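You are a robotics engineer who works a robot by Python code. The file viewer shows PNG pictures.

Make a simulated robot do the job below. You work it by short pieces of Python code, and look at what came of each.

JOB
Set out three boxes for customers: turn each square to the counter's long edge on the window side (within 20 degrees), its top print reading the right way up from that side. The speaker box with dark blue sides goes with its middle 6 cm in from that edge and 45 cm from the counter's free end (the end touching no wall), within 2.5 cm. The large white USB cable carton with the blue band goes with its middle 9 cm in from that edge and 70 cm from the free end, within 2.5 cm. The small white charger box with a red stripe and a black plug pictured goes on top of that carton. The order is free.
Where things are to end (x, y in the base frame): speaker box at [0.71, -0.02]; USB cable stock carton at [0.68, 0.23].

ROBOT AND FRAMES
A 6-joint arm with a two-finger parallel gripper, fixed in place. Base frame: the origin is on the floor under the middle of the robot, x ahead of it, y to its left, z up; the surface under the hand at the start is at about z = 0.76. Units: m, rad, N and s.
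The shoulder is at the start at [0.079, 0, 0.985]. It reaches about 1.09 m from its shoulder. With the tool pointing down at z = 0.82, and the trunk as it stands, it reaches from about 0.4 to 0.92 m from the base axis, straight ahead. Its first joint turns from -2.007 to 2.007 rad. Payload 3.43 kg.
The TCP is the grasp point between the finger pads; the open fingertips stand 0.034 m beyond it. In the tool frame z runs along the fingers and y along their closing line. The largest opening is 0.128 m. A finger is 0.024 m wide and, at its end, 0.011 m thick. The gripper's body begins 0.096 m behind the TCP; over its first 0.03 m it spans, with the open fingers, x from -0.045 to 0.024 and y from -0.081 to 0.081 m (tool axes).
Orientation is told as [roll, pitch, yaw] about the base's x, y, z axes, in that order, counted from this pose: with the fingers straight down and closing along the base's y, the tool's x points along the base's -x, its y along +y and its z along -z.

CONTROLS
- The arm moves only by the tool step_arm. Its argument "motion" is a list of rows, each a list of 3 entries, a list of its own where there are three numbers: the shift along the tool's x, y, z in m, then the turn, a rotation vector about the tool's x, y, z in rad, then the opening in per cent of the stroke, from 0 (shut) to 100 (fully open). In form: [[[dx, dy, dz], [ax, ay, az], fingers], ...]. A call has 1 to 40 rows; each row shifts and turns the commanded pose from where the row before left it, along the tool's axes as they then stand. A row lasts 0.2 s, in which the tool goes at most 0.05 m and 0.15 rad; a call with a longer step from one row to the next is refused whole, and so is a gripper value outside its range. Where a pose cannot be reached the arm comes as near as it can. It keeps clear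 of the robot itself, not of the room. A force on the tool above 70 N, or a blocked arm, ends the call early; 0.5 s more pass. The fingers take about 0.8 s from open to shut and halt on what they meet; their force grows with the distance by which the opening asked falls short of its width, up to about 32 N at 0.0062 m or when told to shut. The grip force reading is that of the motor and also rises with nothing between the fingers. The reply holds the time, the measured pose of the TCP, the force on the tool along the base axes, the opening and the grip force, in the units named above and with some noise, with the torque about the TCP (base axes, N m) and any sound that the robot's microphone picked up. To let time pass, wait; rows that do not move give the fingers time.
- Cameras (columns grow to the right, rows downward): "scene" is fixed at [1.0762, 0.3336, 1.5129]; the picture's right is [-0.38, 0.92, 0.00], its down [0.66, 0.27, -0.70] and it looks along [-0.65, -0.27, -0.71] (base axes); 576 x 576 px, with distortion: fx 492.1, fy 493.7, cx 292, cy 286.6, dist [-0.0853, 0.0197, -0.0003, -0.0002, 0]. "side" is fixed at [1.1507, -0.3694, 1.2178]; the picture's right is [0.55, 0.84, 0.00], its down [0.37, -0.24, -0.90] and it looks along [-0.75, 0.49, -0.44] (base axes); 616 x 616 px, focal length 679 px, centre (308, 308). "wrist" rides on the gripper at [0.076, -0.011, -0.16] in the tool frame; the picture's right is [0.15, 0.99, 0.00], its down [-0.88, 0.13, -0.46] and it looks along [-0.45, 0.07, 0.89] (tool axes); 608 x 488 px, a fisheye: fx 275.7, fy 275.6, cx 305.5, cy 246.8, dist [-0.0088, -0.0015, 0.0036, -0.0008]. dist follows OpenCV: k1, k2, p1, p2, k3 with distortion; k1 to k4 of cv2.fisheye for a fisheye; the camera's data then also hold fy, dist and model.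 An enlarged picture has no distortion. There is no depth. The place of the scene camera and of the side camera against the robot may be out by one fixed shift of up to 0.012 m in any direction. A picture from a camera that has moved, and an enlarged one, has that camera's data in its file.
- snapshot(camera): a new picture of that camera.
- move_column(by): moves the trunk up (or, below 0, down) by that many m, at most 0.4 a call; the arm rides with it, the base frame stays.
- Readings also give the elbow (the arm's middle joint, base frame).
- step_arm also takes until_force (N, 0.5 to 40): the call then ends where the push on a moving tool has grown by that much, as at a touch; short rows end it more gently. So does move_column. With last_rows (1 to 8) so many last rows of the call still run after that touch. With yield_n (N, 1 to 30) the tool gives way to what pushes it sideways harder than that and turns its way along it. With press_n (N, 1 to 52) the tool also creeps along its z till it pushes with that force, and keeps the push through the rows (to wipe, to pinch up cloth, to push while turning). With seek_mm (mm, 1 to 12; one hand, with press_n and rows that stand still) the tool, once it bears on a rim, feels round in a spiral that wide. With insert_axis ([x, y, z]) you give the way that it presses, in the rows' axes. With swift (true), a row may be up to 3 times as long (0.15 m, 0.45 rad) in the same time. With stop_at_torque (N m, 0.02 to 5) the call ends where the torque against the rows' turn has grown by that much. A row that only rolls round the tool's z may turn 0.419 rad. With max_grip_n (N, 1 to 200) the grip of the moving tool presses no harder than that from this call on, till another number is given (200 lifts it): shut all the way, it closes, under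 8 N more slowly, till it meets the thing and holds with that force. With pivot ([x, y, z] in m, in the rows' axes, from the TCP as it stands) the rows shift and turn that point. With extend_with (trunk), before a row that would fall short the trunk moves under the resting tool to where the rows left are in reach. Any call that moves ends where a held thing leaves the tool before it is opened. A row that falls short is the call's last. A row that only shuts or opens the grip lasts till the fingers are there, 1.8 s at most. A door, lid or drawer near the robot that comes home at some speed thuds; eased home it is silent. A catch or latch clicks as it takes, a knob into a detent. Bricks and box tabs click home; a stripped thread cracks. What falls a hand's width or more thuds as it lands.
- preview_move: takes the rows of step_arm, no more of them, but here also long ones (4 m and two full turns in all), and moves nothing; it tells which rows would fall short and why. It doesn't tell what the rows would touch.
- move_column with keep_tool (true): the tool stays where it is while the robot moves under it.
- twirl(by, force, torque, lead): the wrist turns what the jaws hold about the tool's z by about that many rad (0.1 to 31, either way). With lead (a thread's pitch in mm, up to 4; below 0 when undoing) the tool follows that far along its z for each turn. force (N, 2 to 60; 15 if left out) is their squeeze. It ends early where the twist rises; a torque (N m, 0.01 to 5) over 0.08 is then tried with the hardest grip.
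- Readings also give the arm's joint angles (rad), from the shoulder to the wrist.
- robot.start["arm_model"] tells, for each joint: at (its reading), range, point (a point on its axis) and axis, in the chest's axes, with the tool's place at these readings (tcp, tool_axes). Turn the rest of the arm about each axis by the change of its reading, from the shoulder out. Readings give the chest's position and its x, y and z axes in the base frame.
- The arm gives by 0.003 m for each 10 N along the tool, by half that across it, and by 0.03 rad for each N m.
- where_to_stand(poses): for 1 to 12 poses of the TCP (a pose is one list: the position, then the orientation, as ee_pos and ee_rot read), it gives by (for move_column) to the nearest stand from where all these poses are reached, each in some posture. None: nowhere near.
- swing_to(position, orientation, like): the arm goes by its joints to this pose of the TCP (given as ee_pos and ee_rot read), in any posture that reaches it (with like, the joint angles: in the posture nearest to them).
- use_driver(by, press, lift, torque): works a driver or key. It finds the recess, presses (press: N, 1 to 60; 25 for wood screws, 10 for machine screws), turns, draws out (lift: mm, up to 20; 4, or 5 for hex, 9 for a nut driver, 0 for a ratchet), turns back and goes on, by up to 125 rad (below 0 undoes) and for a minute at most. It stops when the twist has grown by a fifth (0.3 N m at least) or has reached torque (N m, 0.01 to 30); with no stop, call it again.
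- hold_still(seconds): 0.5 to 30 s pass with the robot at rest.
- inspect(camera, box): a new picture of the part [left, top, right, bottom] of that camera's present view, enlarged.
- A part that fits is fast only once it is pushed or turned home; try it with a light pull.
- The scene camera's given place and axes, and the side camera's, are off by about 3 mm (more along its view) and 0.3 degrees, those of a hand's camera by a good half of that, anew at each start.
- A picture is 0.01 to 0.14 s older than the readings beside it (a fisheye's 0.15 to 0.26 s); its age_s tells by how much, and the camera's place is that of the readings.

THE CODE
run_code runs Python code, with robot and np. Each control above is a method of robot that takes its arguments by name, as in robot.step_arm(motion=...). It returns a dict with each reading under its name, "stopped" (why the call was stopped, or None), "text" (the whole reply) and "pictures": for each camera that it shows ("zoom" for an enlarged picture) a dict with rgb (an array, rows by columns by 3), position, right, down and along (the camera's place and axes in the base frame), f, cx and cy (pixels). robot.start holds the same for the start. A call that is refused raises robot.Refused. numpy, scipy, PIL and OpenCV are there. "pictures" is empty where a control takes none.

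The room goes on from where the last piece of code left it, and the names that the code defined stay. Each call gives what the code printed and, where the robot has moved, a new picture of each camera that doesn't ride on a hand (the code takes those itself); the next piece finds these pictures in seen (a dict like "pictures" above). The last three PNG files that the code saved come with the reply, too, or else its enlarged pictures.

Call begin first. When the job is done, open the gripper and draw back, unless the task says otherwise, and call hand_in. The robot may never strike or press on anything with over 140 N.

Request:
begin()

```text
The code runs in /workdir/runs/start0.
time: 0.0
ee_pos: [0.5861, -0.2398, 1.051]
ee_rot: [0.001, 0.0, 0.002]
wrist_force: [-0.2, -0.4, 0.0]
moment: [0.0, 0.01, 0.01]
grip_width: 0.1279
grip_force: 0.0
joint angles: [0.44, 0.26, 0.0, 1.593, 0.0, 1.286, -0.44]
elbow: [0.2125, -0.0617, 1.3802]
trunk travel left (down, up): [-0.5, 0.29]
chest position: [0.0792, -0.0007, 0.9849]
chest axes: [[1.0, 0.0, 0.0], [0.0, 1.0, 0.0], [0.0, 0.0, 1.0]]
at 0 s; pictures: scene, side
```

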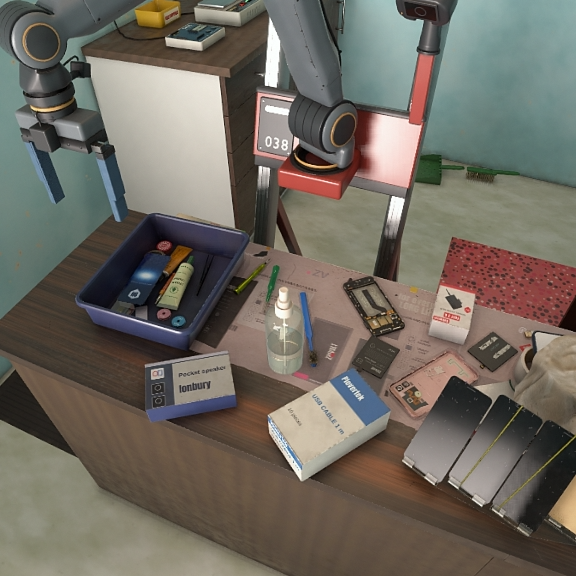

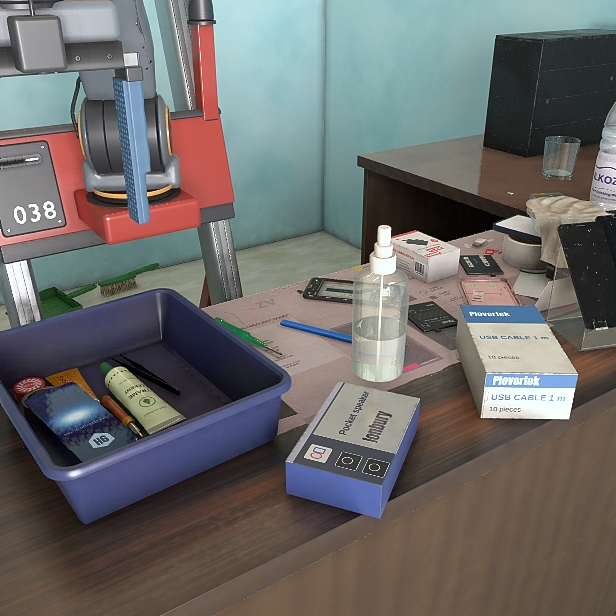

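```python
import json
print({k:(v if k!='pictures' else list(v)) for k,v in robot.start.items()})
from PIL import Image
def save(p,name):
    Image.fromarray(np.asarray(p['rgb']).astype(np.uint8)).save(name)
r=robot.snapshot(camera='wrist')
w=r['pictures']['wrist']
print({k:v for k,v in w.items() if k!='rgb'})
save(w,'w0.png')
r=robot.inspect(camera='scene',box=[130,300,410,500]); z1=r['pictures']['zoom']; save(z1,'z1.png')
print({k:v for k,v in z1.items() if k!='rgb'}, z1['rgb'].shape)
r=robot.inspect(camera='scene',box=[390,250,530,390]); z2=r['pictures']['zoom']; save(z2,'z2.png')
print({k:v for k,v in robot.start['pictures']['scene'].items() if k!='rgb'})
```

```text
{'stopped': None, 'text': 'time: 0.0\nee_pos: [0.5861, -0.2398, 1.051]\nee_rot: [0.001, 0.0, 0.002]\nwrist_force: [-0.2, -0.4, 0.0]\nmoment: [0.0, 0.01, 0.01]\ngrip_width: 0.1279\ngrip_force: 0.0\njoint angles: [0.44, 0.26, 0.0, 1.593, 0.0, 1.286, -0.44]\nelbow: [0.2125, -0.0617, 1.3802]\ntrunk travel left (down, up): [-0.5, 0.29]\nchest position: [0.0792, -0.0007, 0.9849]\nchest axes: [[1.0, 0.0, 0.0], [0.0, 1.0, 0.0], [0.0, 0.0, 1.0]]', 'time': 0.0, 'ee_pos': [0.5861, -0.2398, 1.051], 'ee_rot': [0.001, 0.0, 0.002], 'wrist_force': [-0.2, -0.4, 0.0], 'moment': [0.0, 0.01, 0.01], 'grip_width': 0.1279, 'grip_force': 0.0, 'joint angles': [0.44, 0.26, 0.0, 1.593, 0.0, 1.286, -0.44], 'elbow': [0.2125, -0.0617, 1.3802], 'trunk travel left (down, up)': [-0.5, 0.29], 'chest position': [0.0792, -0.0007, 0.9849], 'chest axes': [[1.0, 0.0, 0.0], [0.0, 1.0, 0.0], [0.0, 0.0, 1.0]], 'pictures': ['scene', 'wrist', 'side'], 'arm_model': {'at': [0.44052, 0.26023, 0.0, 1.59418, 0.0, 1.28718, -0.44052], 'range': [[-1.95477, 1.95477], [-0.31416, 2.70526], [0.0, 0.0], [0.03491, 2.56563], [-2.86234, 2.86234], [-2.00713, 2.00713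], [-3.00197, 3.00197]], 'point': [[0.0, 0.0, -0.0999], [0.0, 0.0, 0.0001], [0.0293, -0.0138, 0.1218], [0.1336, -0.063, 0.3954], [0.2607, -0.1229, 0.3972], [0.5087, -0.2398, 0.3173], [0.5087, -0.2399, 0.2473]], 'axis': [[0.0, 0.0, -1.0], [0.4265, 0.9045, 0.0], [0.0, 0.0, 0.0], [0.4265, 0.9045, 0.0], [0.8684, -0.4095, -0.2798], [0.4265, 0.9045, -0.0001], [0.0001, -0.0001, -1.0]], 'slides': [False, False, False, False, False, False, False], 'tcp': [0.5087, -0.2399, 0.0663], 'tool_axes': [[-1.0, 0.0001, -0.0001], [0.0001, 1.0, -0.0001], [0.0001, -0.0001, -1.0]]}}
{'position': array([ 0.5135, -0.2508,  1.21  ]), 'right': array([-1.472e-01,  9.891e-01,  3.000e-04]), 'down': array([0.8801, 0.131 , 0.4563]), 'along': array([ 0.4513,  0.0675, -0.8898]), 'f': 275.7, 'cx': 305.5, 'cy': 246.8, 'fy': 275.6, 'dist': array([-0.0088, -0.0015,  0.0036, -0.0008]), 'model': 'fisheye', 'age_s': 0.178}
{'position': array([1.0762, 0.3336, 1.5129]), 'right': array([-0.3821,  0.9241,  0.    ]), 'down': array([ 0.6603,  0.273 , -0.6996]), 'along': array([-0.6465, -0.2673, -0.7145]), 'f': 989.1, 'cx': 333.7, 'cy': 55.2, 'age_s': 0.071} (576, 576, 3)
{'position': array([1.0762, 0.3336, 1.5129]), 'right': array([-0.3821,  0.9241,  0.    ]), 'down': array([ 0.6603,  0.273 , -0.6996]), 'along': array([-0.6465, -0.2673, -0.7145]), 'f': 492.1, 'cx': 292.0, 'cy': 286.6, 'fy': 493.7, 'dist': array([-0.0853,  0.0197, -0.0003, -0.0002,  0.    ]), 'model': 'radial', 'age_s': 0.071}
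at 0 s; pictures: w0.png, z1.png, z2.png
```

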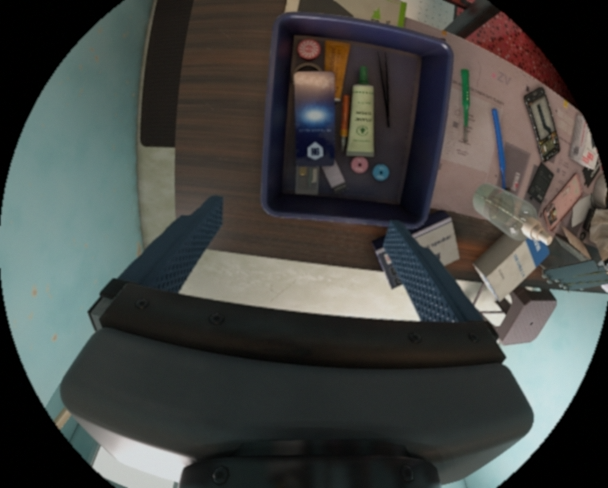

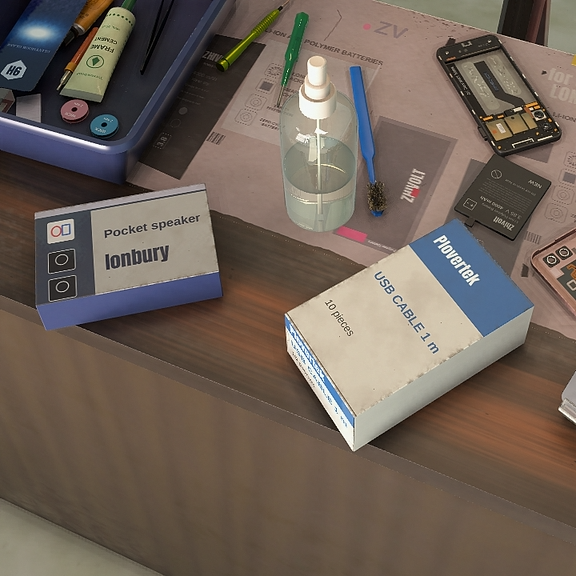

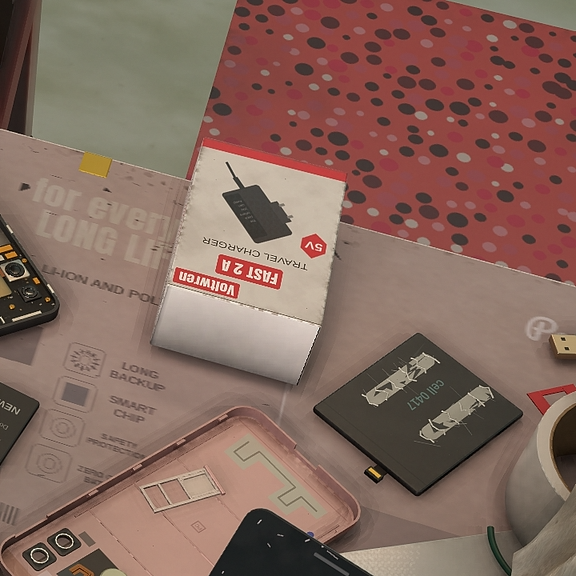

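```python
import cv2
from scipy.spatial.transform import Rotation as Rot
def ray(p,u,v):
    f=p['f']; fy=p.get('fy',f)
    K=np.array([[f,0,p['cx']],[0,fy,p['cy']],[0,0,1.]])
    pt=np.array([[[u,v]]],float)
    m=p.get('model')
    if m=='fisheye': x,y=cv2.fisheye.undistortPoints(pt,K,np.array(p['dist'],float))[0,0]
    elif m: x,y=cv2.undistortPoints(pt,K,np.array(p['dist'],float))[0,0]
    else: x,y=(u-p['cx'])/f,(v-p['cy'])/fy
    d=x*np.array(p['right'])+y*np.array(p['down'])+np.array(p['along'])
    return np.array(p['position'],float),d/np.linalg.norm(d)
def onz(p,u,v,z):
    o,d=ray(p,u,v); return o+d*(z-o[2])/d[2]
def tri(*obs):
    A=np.zeros((3,3));b=np.zeros(3);rs=[]
    for p,u,v in obs:
        o,d=ray(p,u,v);M=np.eye(3)-np.outer(d,d);A+=M;b+=M@o;rs.append((o,M))
    X=np.linalg.solve(A,b)
    return X,[round(float(np.linalg.norm(M@(X-o))),4) for o,M in rs]
def proj(p,X):
    X=np.atleast_2d(np.array(X,float))-np.array(p['position'])
    C=np.stack([X@np.array(p['right']),X@np.array(p['down']),X@np.array(p['along'])],1)
    f=p['f']; fy=p.get('fy',f)
    K=np.array([[f,0,p['cx']],[0,fy,p['cy']],[0,0,1.]])
    m=p.get('model')
    if m=='fisheye': return cv2.fisheye.projectPoints(C[None],np.zeros(3),np.zeros(3),K,np.array(p['dist'],float))[0][0]
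    return cv2.projectPoints(C,np.zeros(3),np.zeros(3),K,np.array(p['dist'],float) if m else np.zeros(5))[0][:,0]
def zoom(cam,box,name=None):
    p=robot.inspect(camera=cam,box=[int(b) for b in box])['pictures']['zoom']
    if name: save(p,name)
    return p
np.set_printoptions(precision=4,suppress=True)
sa=zoom('side',[265,365,440,540],'sa.png')
sb=zoom('side',[440,285,595,440],'sb.png')
sc=zoom('side',[370,205,480,315],'sc.png')
```

```text
at 0 s; pictures: sa.png, sb.png, sc.png
```

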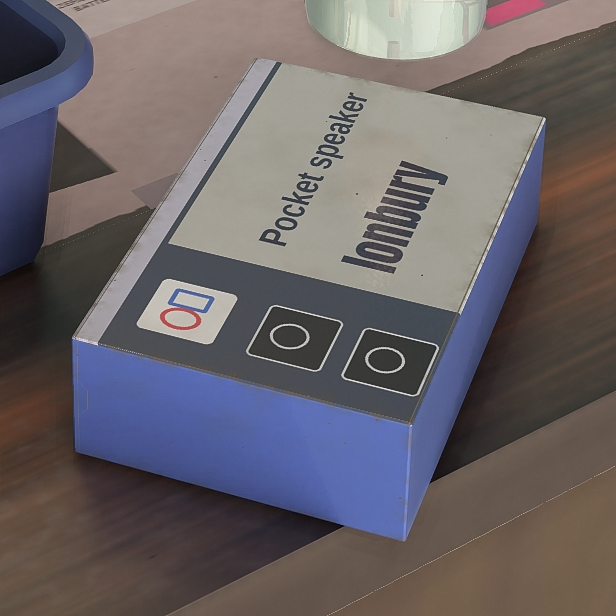

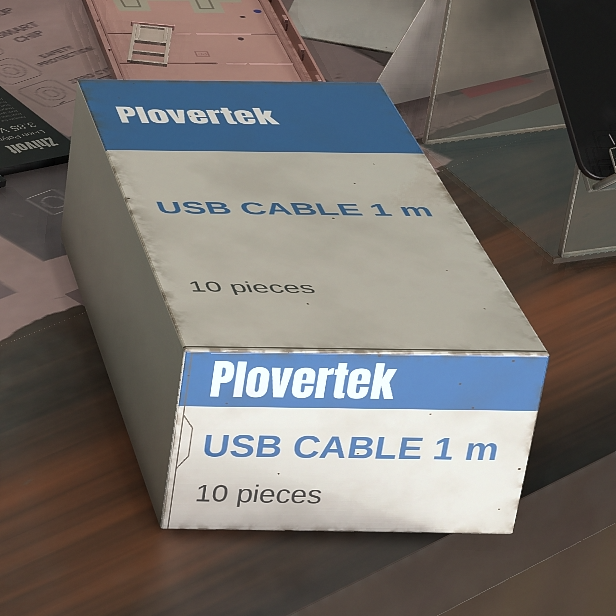

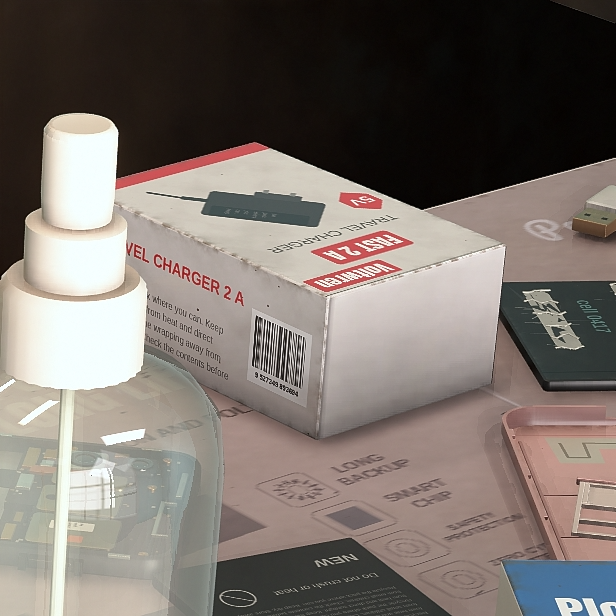

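```python
ca=zoom('scene',[130,325,250,445],'ca.png')
cb=zoom('scene',[255,350,400,495],'cb.png')
cc=zoom('scene',[405,262,501,358],'cc.png')
```

```text
at 0 s; pictures: ca.png, cb.png, cc.png
```

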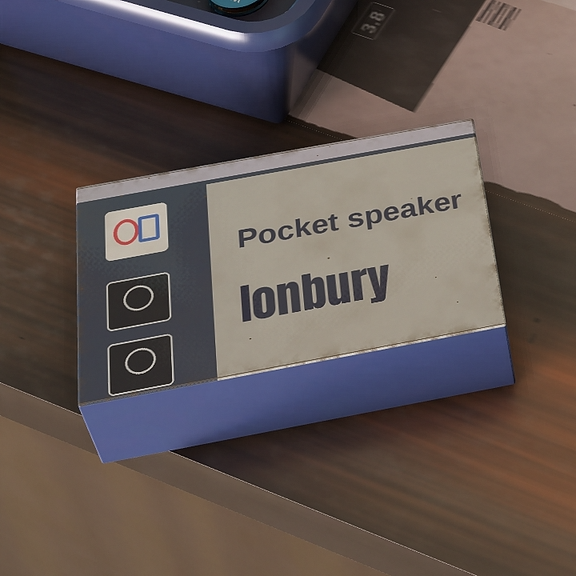

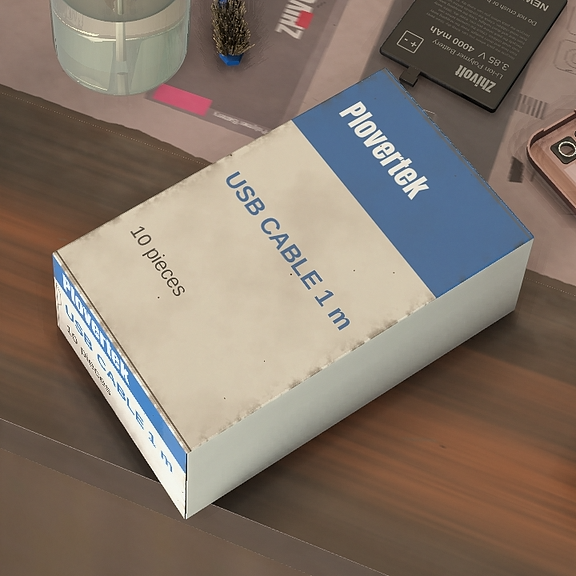

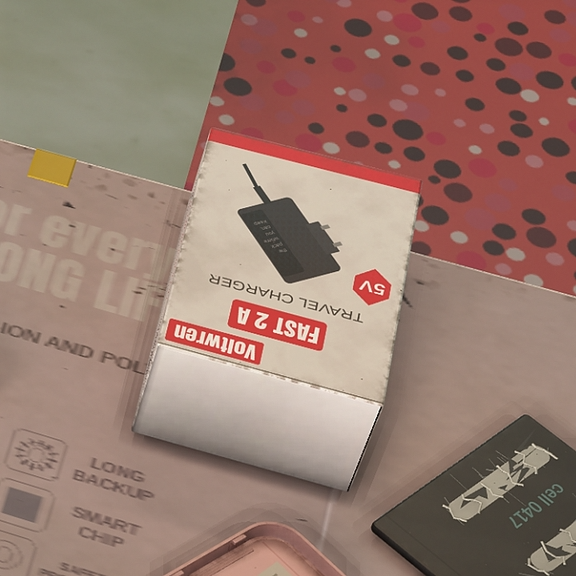

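```python
def rep(name,pairs,p1,p2):
    out={}
    for k,(a,b) in pairs.items():
        X,e=tri((p1,*a),(p2,*b)); out[k]=X; print(name,k,X,e)
    return out
A=rep('spk',{'TL':((76,188),(73,338)),'TR':((473,119),(257,58)),'BR':((506,325),(545,117)),'BL':((79,404),(412,424)),'BLb':((103,463),(406,541))},ca,sa)
B=rep('usb',{'TL':((387,69),(77,81)),'TR':((533,238),(380,83)),'BR':((188,452),(549,353)),'BL':((53,252),(184,348)),'BRb':((186,518),(513,533))},cb,sb)
C=rep('chg',{'TL':((383,404),(505,245)),'TR':((157,343),(329,294)),'BL':((421,180),(262,143)),'TLb':((349,491),(492,386)),'TRb':((133,431),(319,438))},cc,sc)
C['BR']=onz(cc,210,128,C['TR'][2]);print(C['BR'])
def summ(D):
    c=(D['TL']+D['TR']+D['BL']+D['BR'])/4
    r=(D['TR']-D['TL']+D['BR']-D['BL'])/2; dn=(D['BL']-D['TL']+D['BR']-D['TR'])/2
    print('c',c,'w',np.linalg.norm(r),'h',np.linalg.norm(dn),'yaw',np.degrees(np.arctan2(-r[0],r[1])),np.degrees(np.arctan2(dn[1],dn[0])))
    return c
for D in (A,B,C): summ(D)
S=robot.start['pictures']['scene'];SD=robot.start['pictures']['side']
for uv in [(0,346),(100,390),(300,476),(500,555),(112,214),(60,275)]: print(uv,onz(S,*uv,0.76))
print(onz(ca,0,383,.76),onz(ca,470,574,.76),onz(cb,0,418,.76),onz(cb,380,574,.76))
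print('bottle top',tri((S,284,289),(SD,384,227)))
print('bottle base',onz(S,285,360,.76),onz(SD,378,370,.76))
```

```text
spk TL [ 0.7068 -0.1026  0.7972] [0.0002, 0.0002]
spk TR [0.6214 0.0204 0.7982] [0.0005, 0.0005]
spk BR [0.6991 0.0745 0.7993] [0.0002, 0.0002]
spk BL [ 0.7844 -0.048   0.7983] [0.0006, 0.0006]
spk BLb [ 0.7847 -0.0478  0.7583] [0.0005, 0.0005]
usb TL [0.5855 0.2444 0.8193] [0.001, 0.001]
usb TR [0.6441 0.3247 0.8214] [0.0005, 0.0005]
usb BR [0.7821 0.2284 0.8216] [0.0004, 0.0004]
usb BL [0.7245 0.147  0.8207] [0.0001, 0.0001]
usb BRb [0.7821 0.2285 0.7613] [0.0007, 0.0007]
chg TL [0.4126 0.4189 0.8057] [0.0011, 0.0011]
chg TR [0.4152 0.3472 0.8067] [0.0014, 0.0014]
chg BL [0.3078 0.4164 0.8065] [0.0009, 0.0009]
chg TLb [0.4126 0.4195 0.7604] [0.0008, 0.0008]
chg TRb [0.4148 0.3483 0.7613] [0.0013, 0.0013]
[0.3116 0.3453 0.8067]
c [ 0.7029 -0.0139  0.7982] w 0.14953304675091528 h 0.09479591593481233 yaw 34.80800639503065 34.9775700345738
c [0.6841 0.2361 0.8207] w 0.09956782030776064 h 0.1690021116309914 yaw -35.707102207490124 -34.95834255108393
c [0.3618 0.3819 0.8064] w 0.07151323614539021 h 0.1042170687931069 yaw -177.46367735104488 -178.80500550119962
(0, 346) [ 0.7654 -0.4168  0.76  ]
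(100, 390) [ 0.7673 -0.1683  0.76  ]
(300, 476) [0.7738 0.2222 0.76  ]
(500, 555) [0.7772 0.5328 0.76  ]
(112, 214) [ 0.332  -0.4687  0.76  ]
(60, 275) [ 0.5597 -0.4407  0.76  ]
[ 0.7719 -0.1008  0.76  ] [0.7721 0.0943 0.76  ] [0.7716 0.1421 0.76  ] [0.7724 0.3059 0.76  ]
bottle top (array([0.5777, 0.1136, 0.9524]), [0.0009, 0.0009])
bottle base [0.5771 0.1131 0.76  ] [0.5784 0.1147 0.76  ]
at 0 s; pictures: none, as the robot has not moved
```

```python
R0=np.diag([-1.,1,-1])
def Rof(rpy): return Rot.from_euler('xyz',rpy).as_matrix()@R0
state={'r':robot.hold_still(seconds=0.5),'g':100}
def show(r):
    print('t',r['time'],'pos',r['ee_pos'],'rot',np.round(np.degrees(r['ee_rot']),1),'F',r['wrist_force'],'M',r['moment'],'w',r['grip_width'],'gf',r['grip_force'],'stop',r['stopped'])
    print('   q',r['joint angles'], [l for l in r['text'].split('\n') if not any(l.startswith(k) for k in ['time','ee_','wrist_force','moment','grip_','joint','elbow','trunk','chest'])])
def rows_to(pos,yaw=None,g=None,step=0.03,astep=0.12,rpy=None,ease=True,dyaw=None):
    r=state['r']; p0=np.array(r['ee_pos']); Ra=Rof(r['ee_rot'])
    if g is None: g=state['g']
    if rpy is None: rpy=[0,0,np.radians(yaw) if yaw is not None else r['ee_rot'][2]]
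    Rb=Rof(rpy); rv=Rot.from_matrix(Rb@Ra.T).as_rotvec()
    d=np.array(pos,float)-p0
    k=1.5 if ease else 1
    n=int(max(1,np.ceil(k*np.linalg.norm(d)/step),np.ceil(k*np.linalg.norm(rv)/astep)))
    s=np.linspace(0,1,n+1)
    if ease: s=3*s**2-2*s**3
    rows=[];Rc=Ra
    for ds in np.diff(s):
        rows.append([(Rc.T@d*ds).tolist(),(Rc.T@rv*ds).tolist(),float(g)])
        Rc=Rot.from_rotvec(rv*ds).as_matrix()@Rc
    return rows
def go(pos,yaw=None,g=None,step=0.04,astep=0.14,rpy=None,ease=True,**kw):
    rows=rows_to(pos,yaw,g,step,astep,rpy,ease)
    assert len(rows)<=40,len(rows)
    if g is not None: state['g']=g
    r=robot.step_arm(motion=rows,**kw); state['r']=r; show(r); return r
def grip(g,n=1,**kw):
    state['g']=g
    r=robot.step_arm(motion=[[[0,0,0],[0,0,0],float(g)]]*n,**kw); state['r']=r; show(r); return r
def still(s=0.6):
    r=robot.hold_still(seconds=s); state['r']=r; show(r); return r
def snap(cam,name=None,scale=1):
    p=robot.snapshot(camera=cam)['pictures'][cam]
    if name:
        im=Image.fromarray(np.asarray(p['rgb']).astype(np.uint8))
        if scale!=1: im=im.resize((int(im.width*scale),int(im.height*scale)),Image.LANCZOS)
        im.save(name)
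    return p
go([0.62,0.08,1.07],0)
still()
w1=snap('wrist','w1.png',2)
t1=zoom('scene',[60,200,300,440],'t1.png')
```

```text
t 3.5 pos [0.6218, 0.0805, 1.0687] rot [-0.1  0.   0.1] F [0.1, 0.1, 0.9] M [-0.01, -0.01, 0.01] w 0.1279 gf 0.0 stop None
   q [-0.148, 0.222, 0.0, 1.602, -0.002, 1.318, 0.148] []
t 4.1 pos [0.6217, 0.0804, 1.0687] rot [0.1 0.  0.1] F [0.4, 0.7, -0.4] M [-0.01, -0.01, -0.01] w 0.1279 gf 0.0 stop None
   q [-0.147, 0.222, 0.0, 1.604, 0.0, 1.318, 0.147] ['mean force: [0.01, 0.12, 0.1]']
at 4 s; pictures: scene, side, w1.png, t1.png
```

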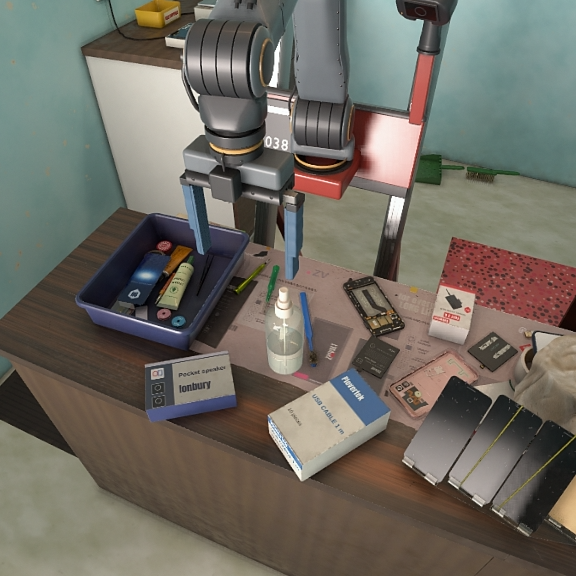

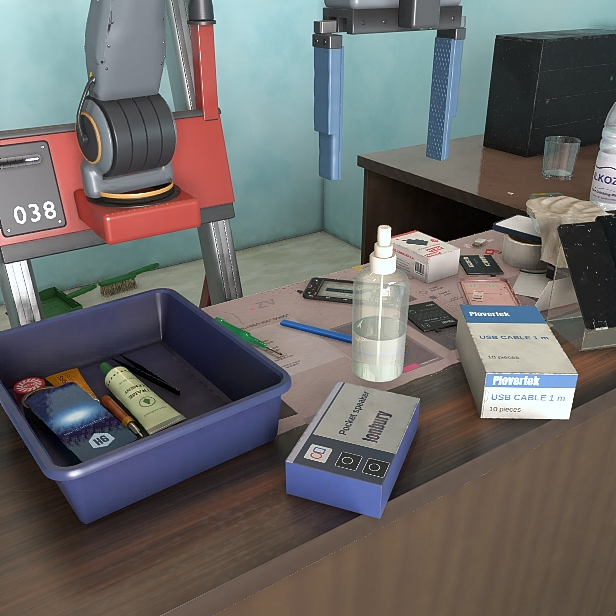

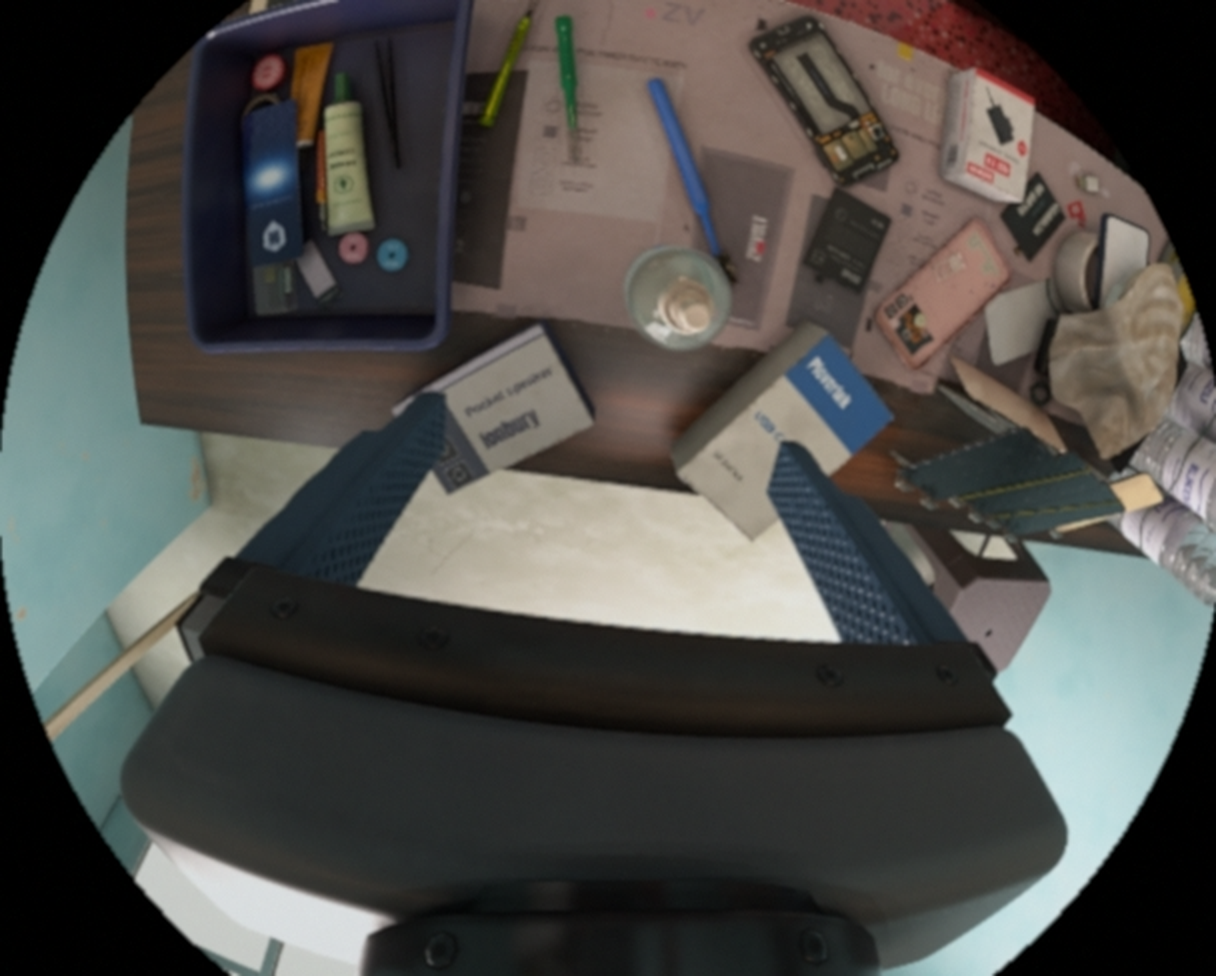

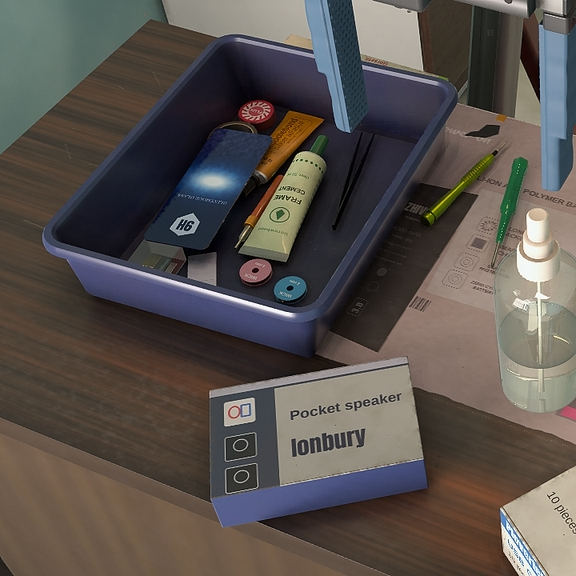

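```python
from PIL import ImageDraw
def overlay(p,polys,name,scale=2,crop=None):
    im=Image.fromarray(np.asarray(p['rgb']).astype(np.uint8)); im=im.resize((im.width*scale,im.height*scale),Image.LANCZOS)
    d=ImageDraw.Draw(im)
    for P in polys:
        uv=(proj(p,P)+0.5)*scale-0.5
        d.line([tuple(x) for x in uv]+[tuple(uv[0])],fill=(0,255,0),width=1)
    if crop: im=im.crop([c*scale for c in crop])
    im.save(name)
def top(D): return [D[k] for k in ('TL','TR','BR','BL')]
def tips(r):
    p=np.array(r['ee_pos']);R=Rof(r['ee_rot']);w=r['grip_width']/2
    return [[p+R@np.array([x,s*y,0.034]) for x,y in [(-.012,w),(.012,w),(.012,w+.011),(-.012,w+.011)]] for s in (1,-1)]
overlay(w1,[top(A),top(B),top(C)]+tips(state['r']),'o1.png',3,[150,0,560,300])
f1=zoom('scene',[180,190,320,330]); overlay(f1,tips(state['r']),'o2.png',2)
f2=zoom('side',[300,70,470,240]); overlay(f2,tips(state['r']),'o3.png',2)
# tray
print('rim corner',tri((S,187,339),(SD,288,381)))
for z in (0.83,0.84,0.85):
    print(z,onz(w1,216,174,z),onz(w1,105,175,z),onz(w1,226,150,z),'|',onz(t1,290,321,z),onz(t1,50,255,z),onz(t1,325,305,z),'|',onz(SD,280,393,z),onz(SD,60,481,z))
print('stand',onz(S,402,459,.76),onz(w1,447,228,.76),onz(w1,475,180,.76), tri((S,455,377),(SD,557,224)))
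```

```text
rim corner (array([ 0.6383, -0.0512,  0.8267]), [0.0076, 0.0076])
0.83 [ 0.6462 -0.0523  0.83  ] [ 0.6595 -0.2716  0.83  ] [ 0.608 -0.039  0.83 ] | [ 0.6469 -0.0627  0.83  ] [ 0.6622 -0.2755  0.83  ] [ 0.6232 -0.0462  0.83  ] | [ 0.6458 -0.0715  0.83  ] [ 0.658  -0.2973  0.83  ]
0.84 [ 0.6437 -0.0493  0.84  ] [ 0.6567 -0.263   0.84  ] [ 0.6064 -0.0363  0.84  ] | [ 0.6532 -0.0569  0.84  ] [ 0.6682 -0.2666  0.84  ] [ 0.6298 -0.0407  0.84  ] | [ 0.6588 -0.0792  0.84  ] [ 0.6707 -0.2992  0.84  ]
0.85 [ 0.6412 -0.0462  0.85  ] [ 0.6538 -0.2545  0.85  ] [ 0.6049 -0.0335  0.85  ] | [ 0.6595 -0.0511  0.85  ] [ 0.6743 -0.2577  0.85  ] [ 0.6364 -0.0351  0.85  ] | [ 0.6719 -0.0869  0.85  ] [ 0.6834 -0.301   0.85  ]
stand [0.6858 0.3642 0.76  ] [0.6999 0.3827 0.76  ] [0.5892 0.4135 0.76  ] (array([0.6044, 0.3997, 0.9072]), [0.0032, 0.0032])
at 4 s; pictures: o1.png, o2.png, o3.png
```

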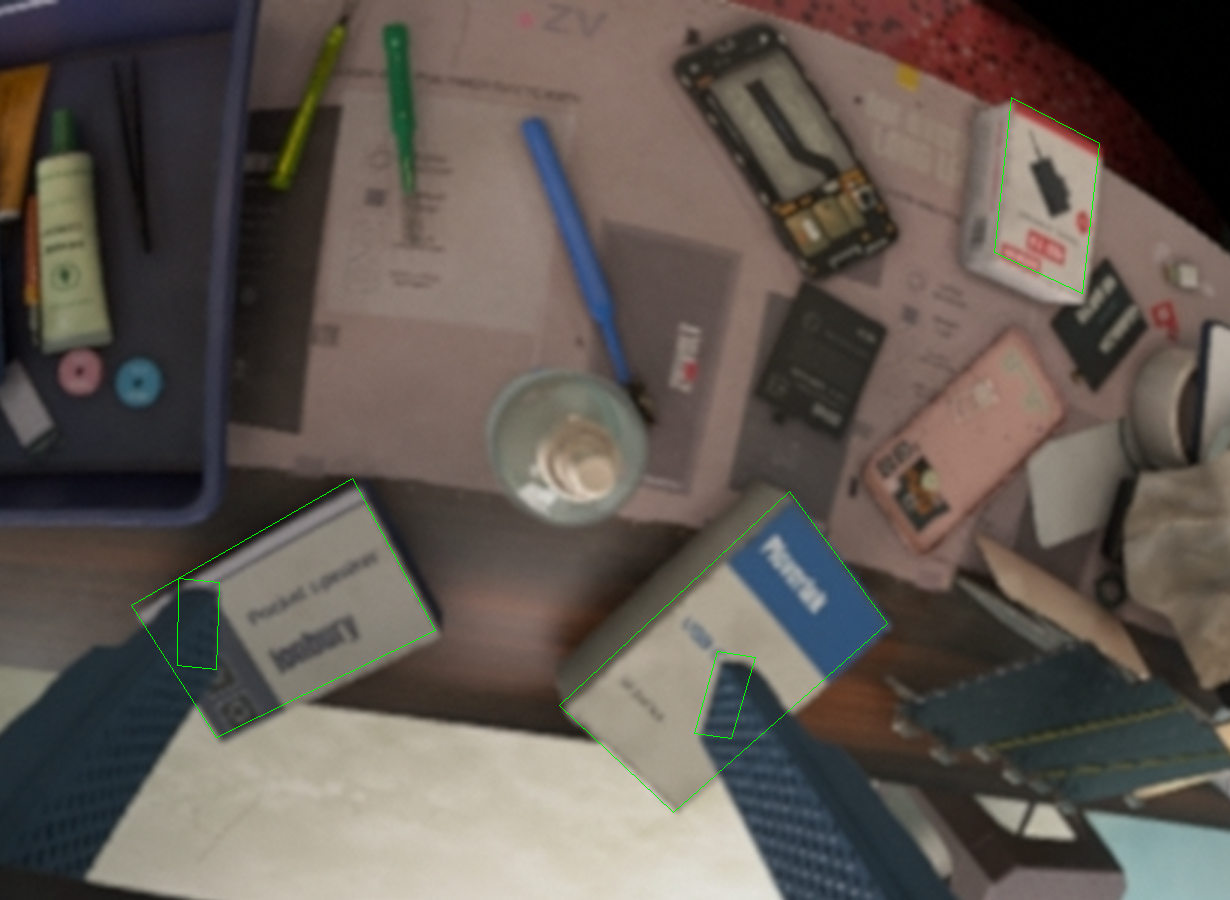

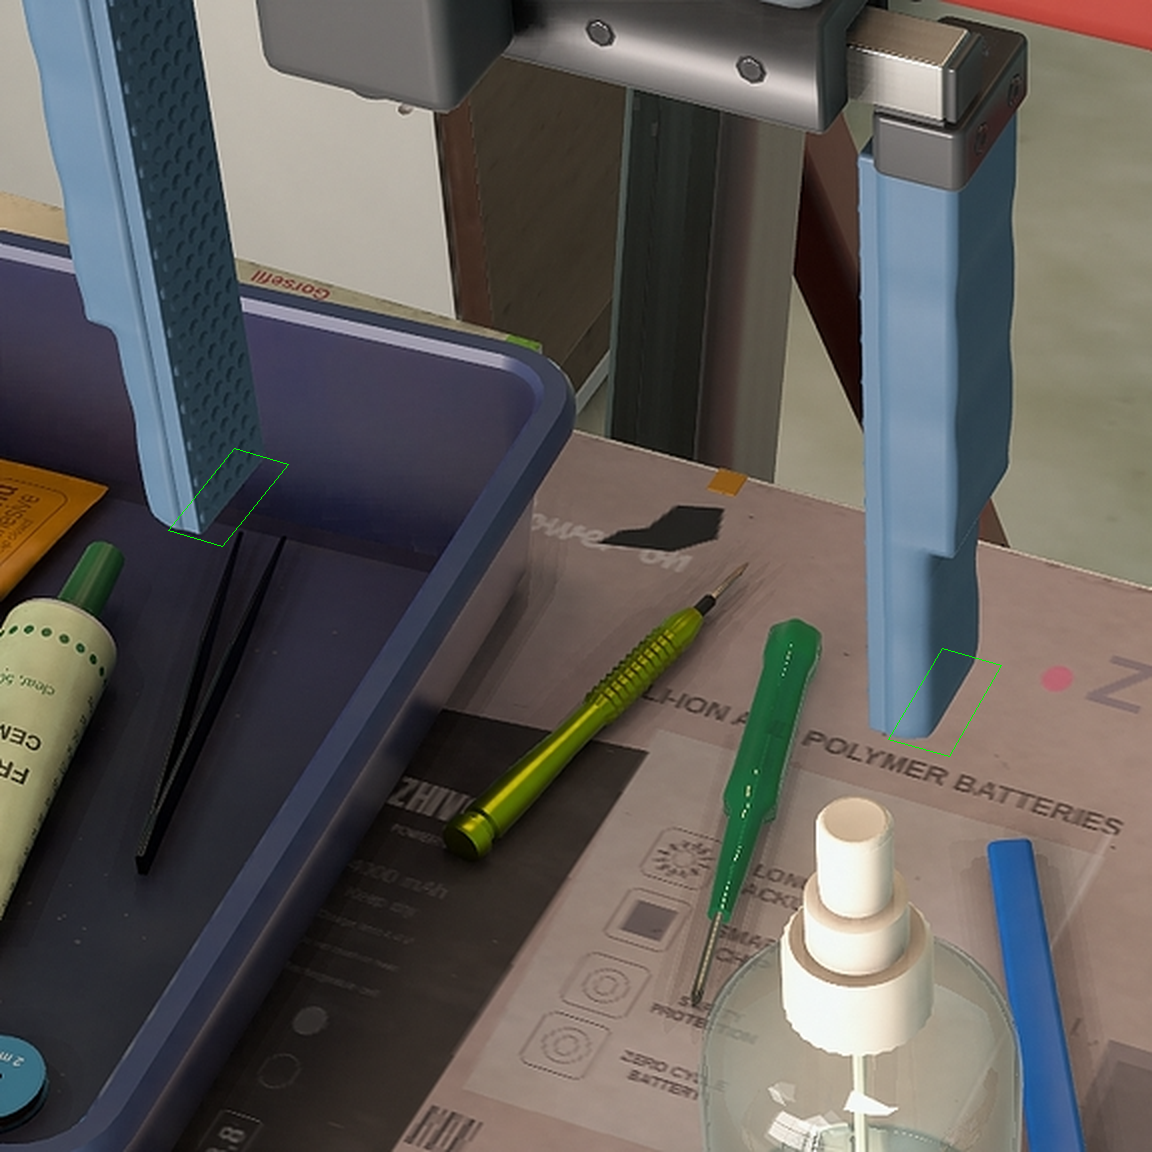

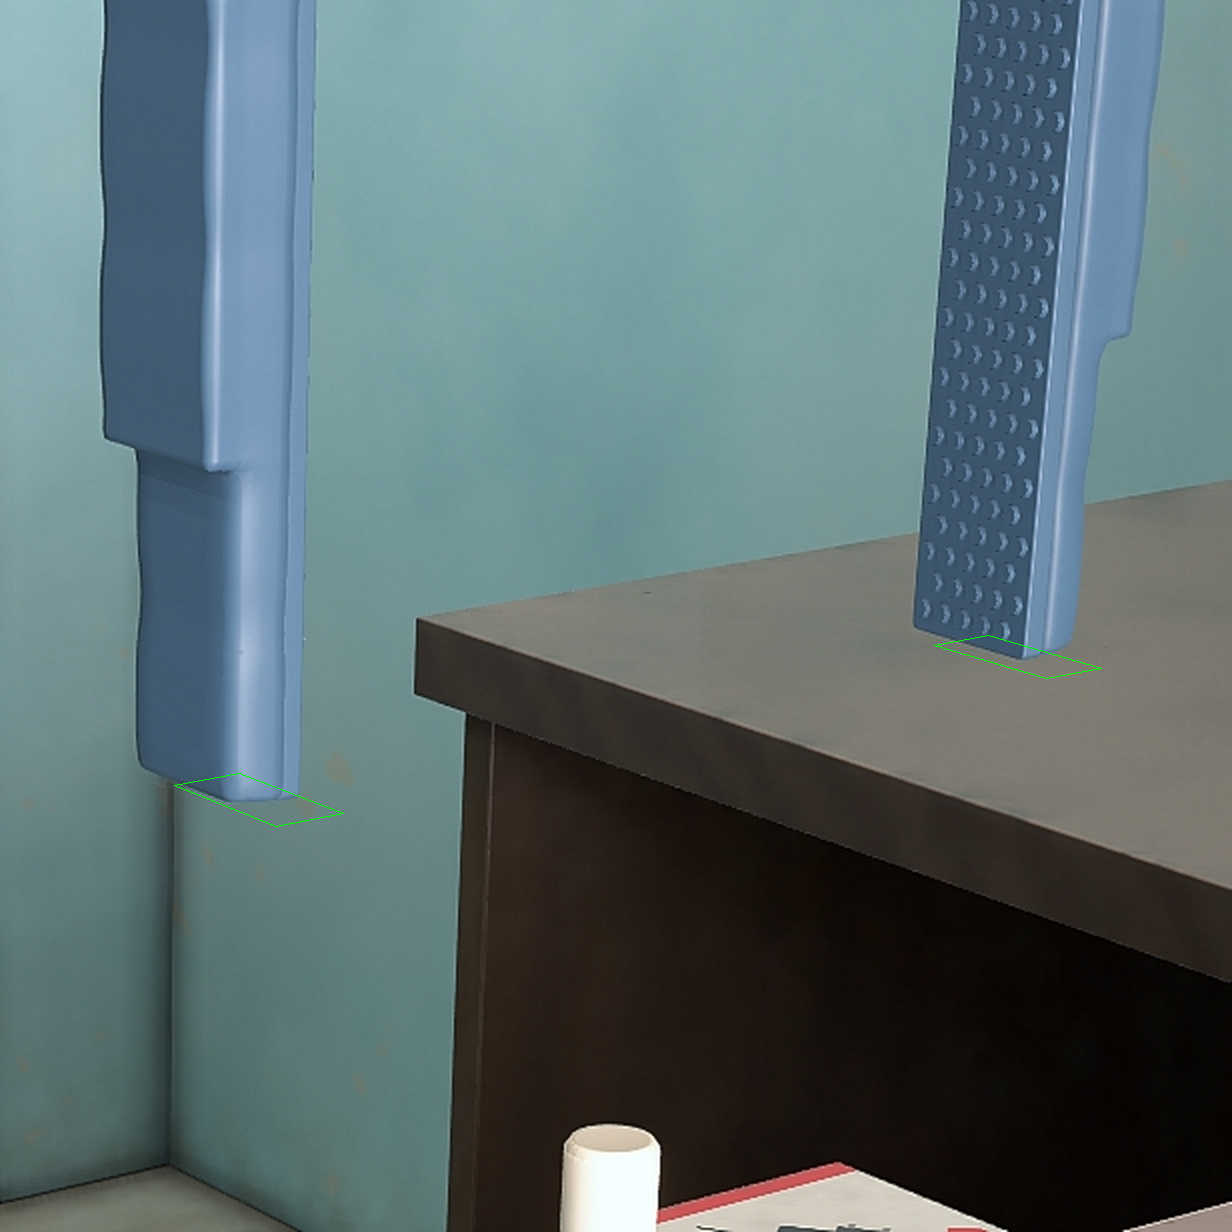

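```python
T=tips(state['r'])
X1,e=tri((f1,203/2,533/2),(f2,298/2,795/2)); print(X1,e,T[1][0],T[1][0]-X1)
X2,e=tri((f1,870/2,727/2),(f2,1026/2,658/2)); print(X2,e,T[0][0],T[0][0]-X2)
for nm,D,pts in (('A',A,{'TR':(544,325),'BR':(594,418),'BL':(450,494),'TL':(391,409)}),('B',B,{'TL':(828,332),'TR':(893,419),'BR':(752,540),'BL':(675,470)})):
    for k,(u,v) in pts.items():
        print(nm,k,onz(w1,u/2-.25,v/2-.25,D[k][2])-D[k])
rt=np.array([-np.sin(np.radians(35)),np.cos(np.radians(35)),0])
cA=(A['TL']+A['TR']+A['BL']+A['BR'])/4
gp=cA+0.04*rt
print(gp)
print(robot.preview_move(motion=rows_to([gp[0],gp[1],1.07],125,step=0.04,astep=0.14))['text'])
```

```text
[0.6319 0.0115 1.0362] [0.0014, 0.0014] [0.6338 0.0165 1.0346] [ 0.002   0.005  -0.0016]
[0.6335 0.141  1.0375] [0.0009, 0.0009] [0.6336 0.1444 1.0348] [ 0.      0.0034 -0.0028]
A TR [0.0039 0.0075 0.    ]
A BR [-0.0022  0.0029  0.    ]
A BL [0.0017 0.0056 0.    ]
A TL [0.0046 0.0037 0.    ]
B TL [0.003  0.0027 0.    ]
B TR [0.0026 0.0028 0.    ]
B BR [-0.0019  0.0022  0.    ]
B BL [-0.0005  0.0015  0.    ]
[0.68   0.0188 0.7982]
every row is in reach
at 4 s; pictures: scene, side
```

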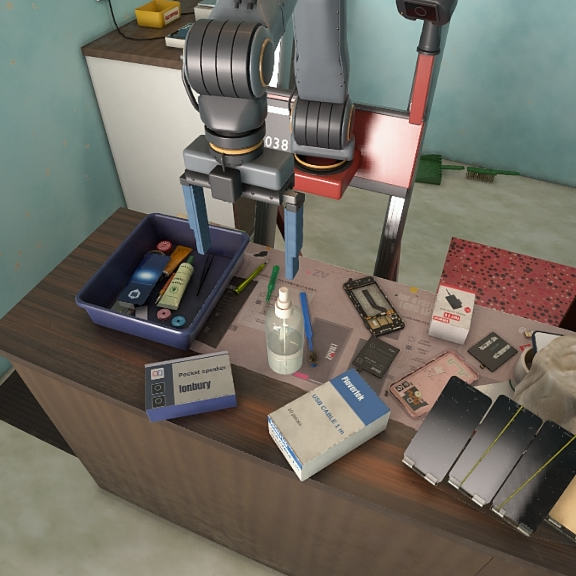

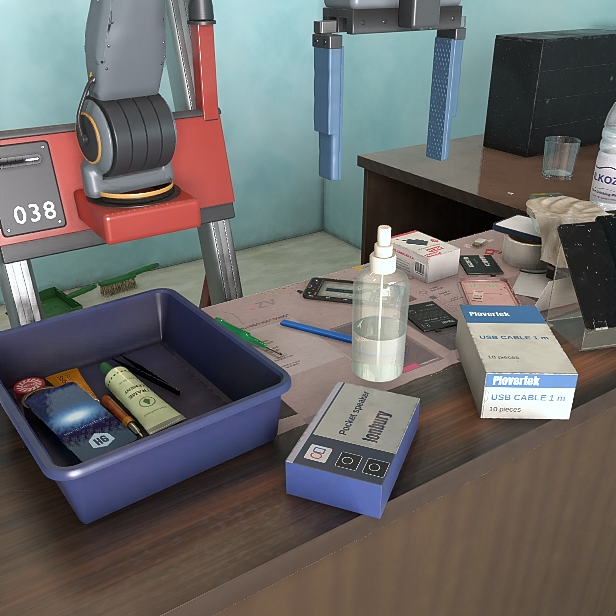

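```python
off=np.array([0.001,0.004,-0.002])
gp=cA+off+0.04*rt
go([gp[0],gp[1],1.05],125,g=88)
go([gp[0],gp[1],0.90],125)
still()
w2=snap('wrist')
def topo(D): return [x+off for x in top(D)]
overlay(w2,[topo(A),topo(B)]+tips(state['r']),'o1.png',2)
```

```text
t 9.1 pos [0.6818, 0.0217, 1.0512] rot [  0.1   0.1 124.6] F [-0.4, 0.7, 0.0] M [0.02, 0.0, 0.0] w 0.1128 gf 0.0 stop None
   q [-0.038, 0.358, 0.0, 1.457, -0.003, 1.326, -2.135] []
t 10.8 pos [0.6805, 0.0224, 0.9] rot [  0.1   0.2 124.9] F [-0.4, -0.7, 0.1] M [-0.01, 0.01, -0.02] w 0.1128 gf 0.1 stop None
   q [-0.038, 0.466, 0.0, 1.67, -0.003, 1.005, -2.142] []
t 11.4 pos [0.6804, 0.0224, 0.9003] rot [  0.1   0.2 124.9] F [0.2, -1.5, 0.2] M [0.01, 0.02, -0.01] w 0.1128 gf 0.0 stop None
   q [-0.038, 0.466, 0.0, 1.67, -0.003, 1.005, -2.142] ['mean force: [-0.03, 0.26, -0.05]']
at 11 s; pictures: scene, side, o1.png
```

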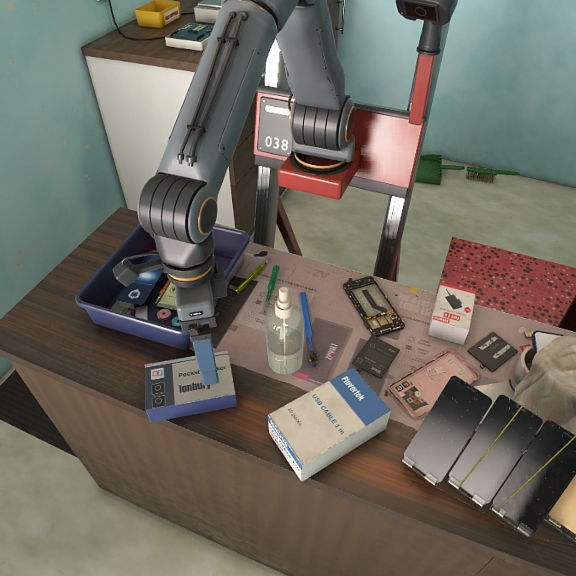

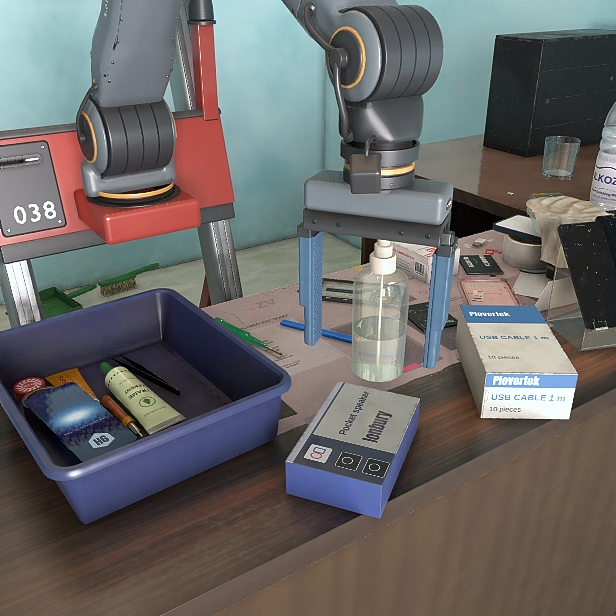

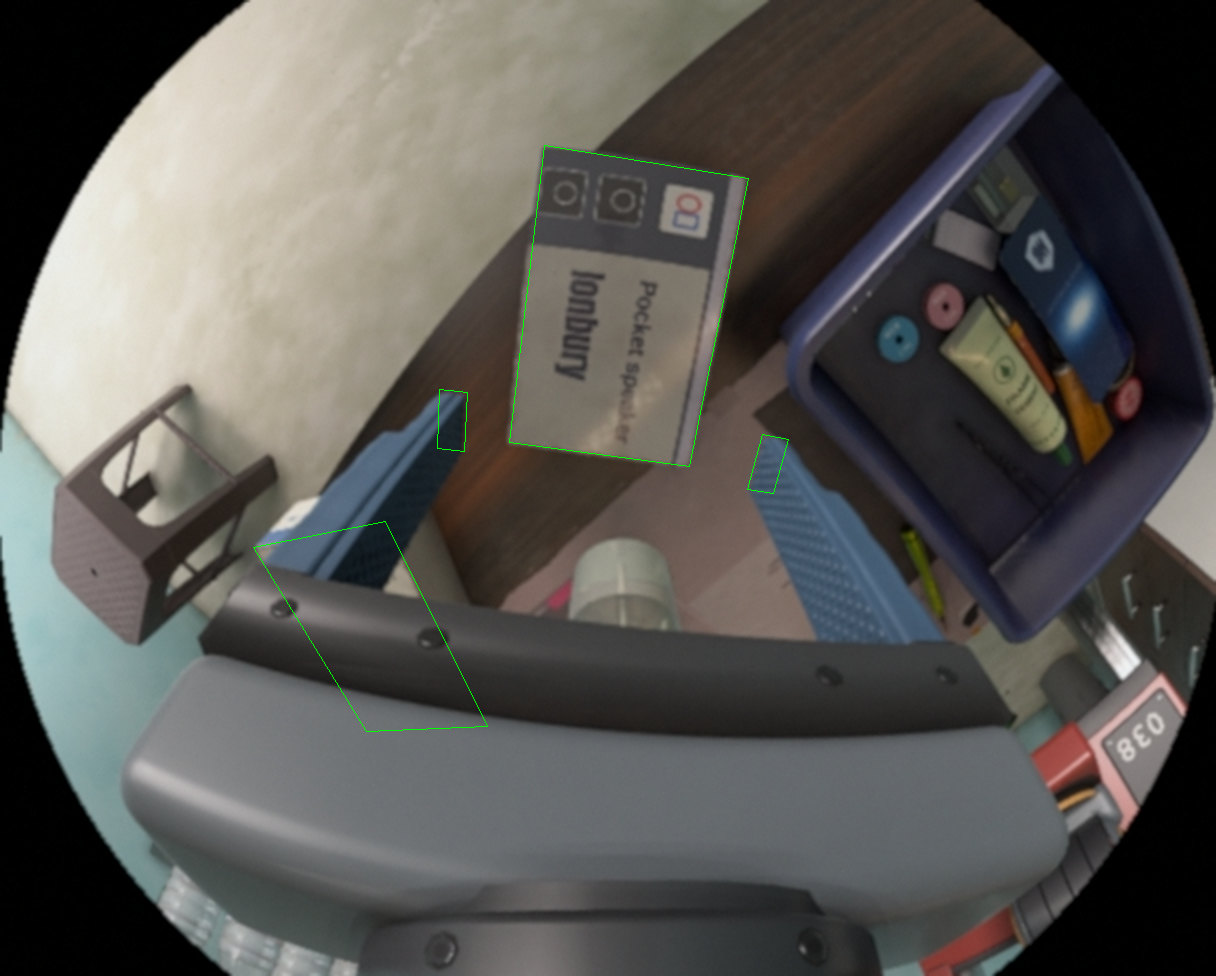

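```python
r=state['r'];p=np.array(r['ee_pos']);R=Rof(r['ee_rot'])
for uv in [(800,415),(788,385),(788,350),(800,315),(850,465)]:
    X=onz(w2,uv[0]/2,uv[1]/2,0.828); print(X,R.T@(X-p))
for uv in [(540,146),(746,179),(688,467),(507,443)]:
    X=onz(w2,uv[0]/2-.25,uv[1]/2-.25,0.797); print('box',X,R.T@(X-p))
```

```text
[ 0.6169 -0.0363  0.828 ] [0.0116 0.0856 0.0724]
[ 0.6321 -0.0414  0.828 ] [0.0244 0.0761 0.0724]
[ 0.6443 -0.0519  0.828 ] [0.0401 0.0721 0.0725]
[ 0.6524 -0.0665  0.828 ] [0.0567 0.0738 0.0725]
[ 0.5777 -0.0392  0.828 ] [-0.0085  0.1194  0.0724]
box [ 0.7869 -0.0424  0.797 ] [ 0.1138 -0.0504  0.1036]
box [ 0.7085 -0.0973  0.797 ] [0.1139 0.0454 0.1037]
box [0.623  0.0251 0.797 ] [-0.0353  0.0454  0.1032]
box [0.701  0.0798 0.797 ] [-0.0356 -0.0498  0.1031]
at 11 s; pictures: none, as the robot has not moved
```

```python
g2=p+R@np.array([0,-0.002,0])
go([g2[0],g2[1],0.85],125)
go([g2[0],g2[1],0.802],125,until_force=5,ease=False,step=0.01)
w3=snap('wrist','w3.png',2)
z=zoom('side',[250,300,470,520],'z.png')
```

```text
t 12.2 pos [0.6836, 0.0251, 0.8476] rot [ -0.1  -0.3 125.4] F [-0.4, -0.5, -0.4] M [-0.02, 0.02, 0.01] w 0.1128 gf 0.1 stop None
   q [-0.037, 0.534, 0.0, 1.7, 0.007, 0.909, -2.157] []
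t 14.4 pos [0.6816, 0.023, 0.8046] rot [  0.    0.2 125. ] F [0.3, -0.1, -0.9] M [0.02, -0.02, -0.02] w 0.1128 gf 0.1 stop None
   q [-0.04, 0.59, 0.0, 1.731, -0.003, 0.82, -2.138] []
at 14 s; pictures: scene, side, w3.png, z.png
```

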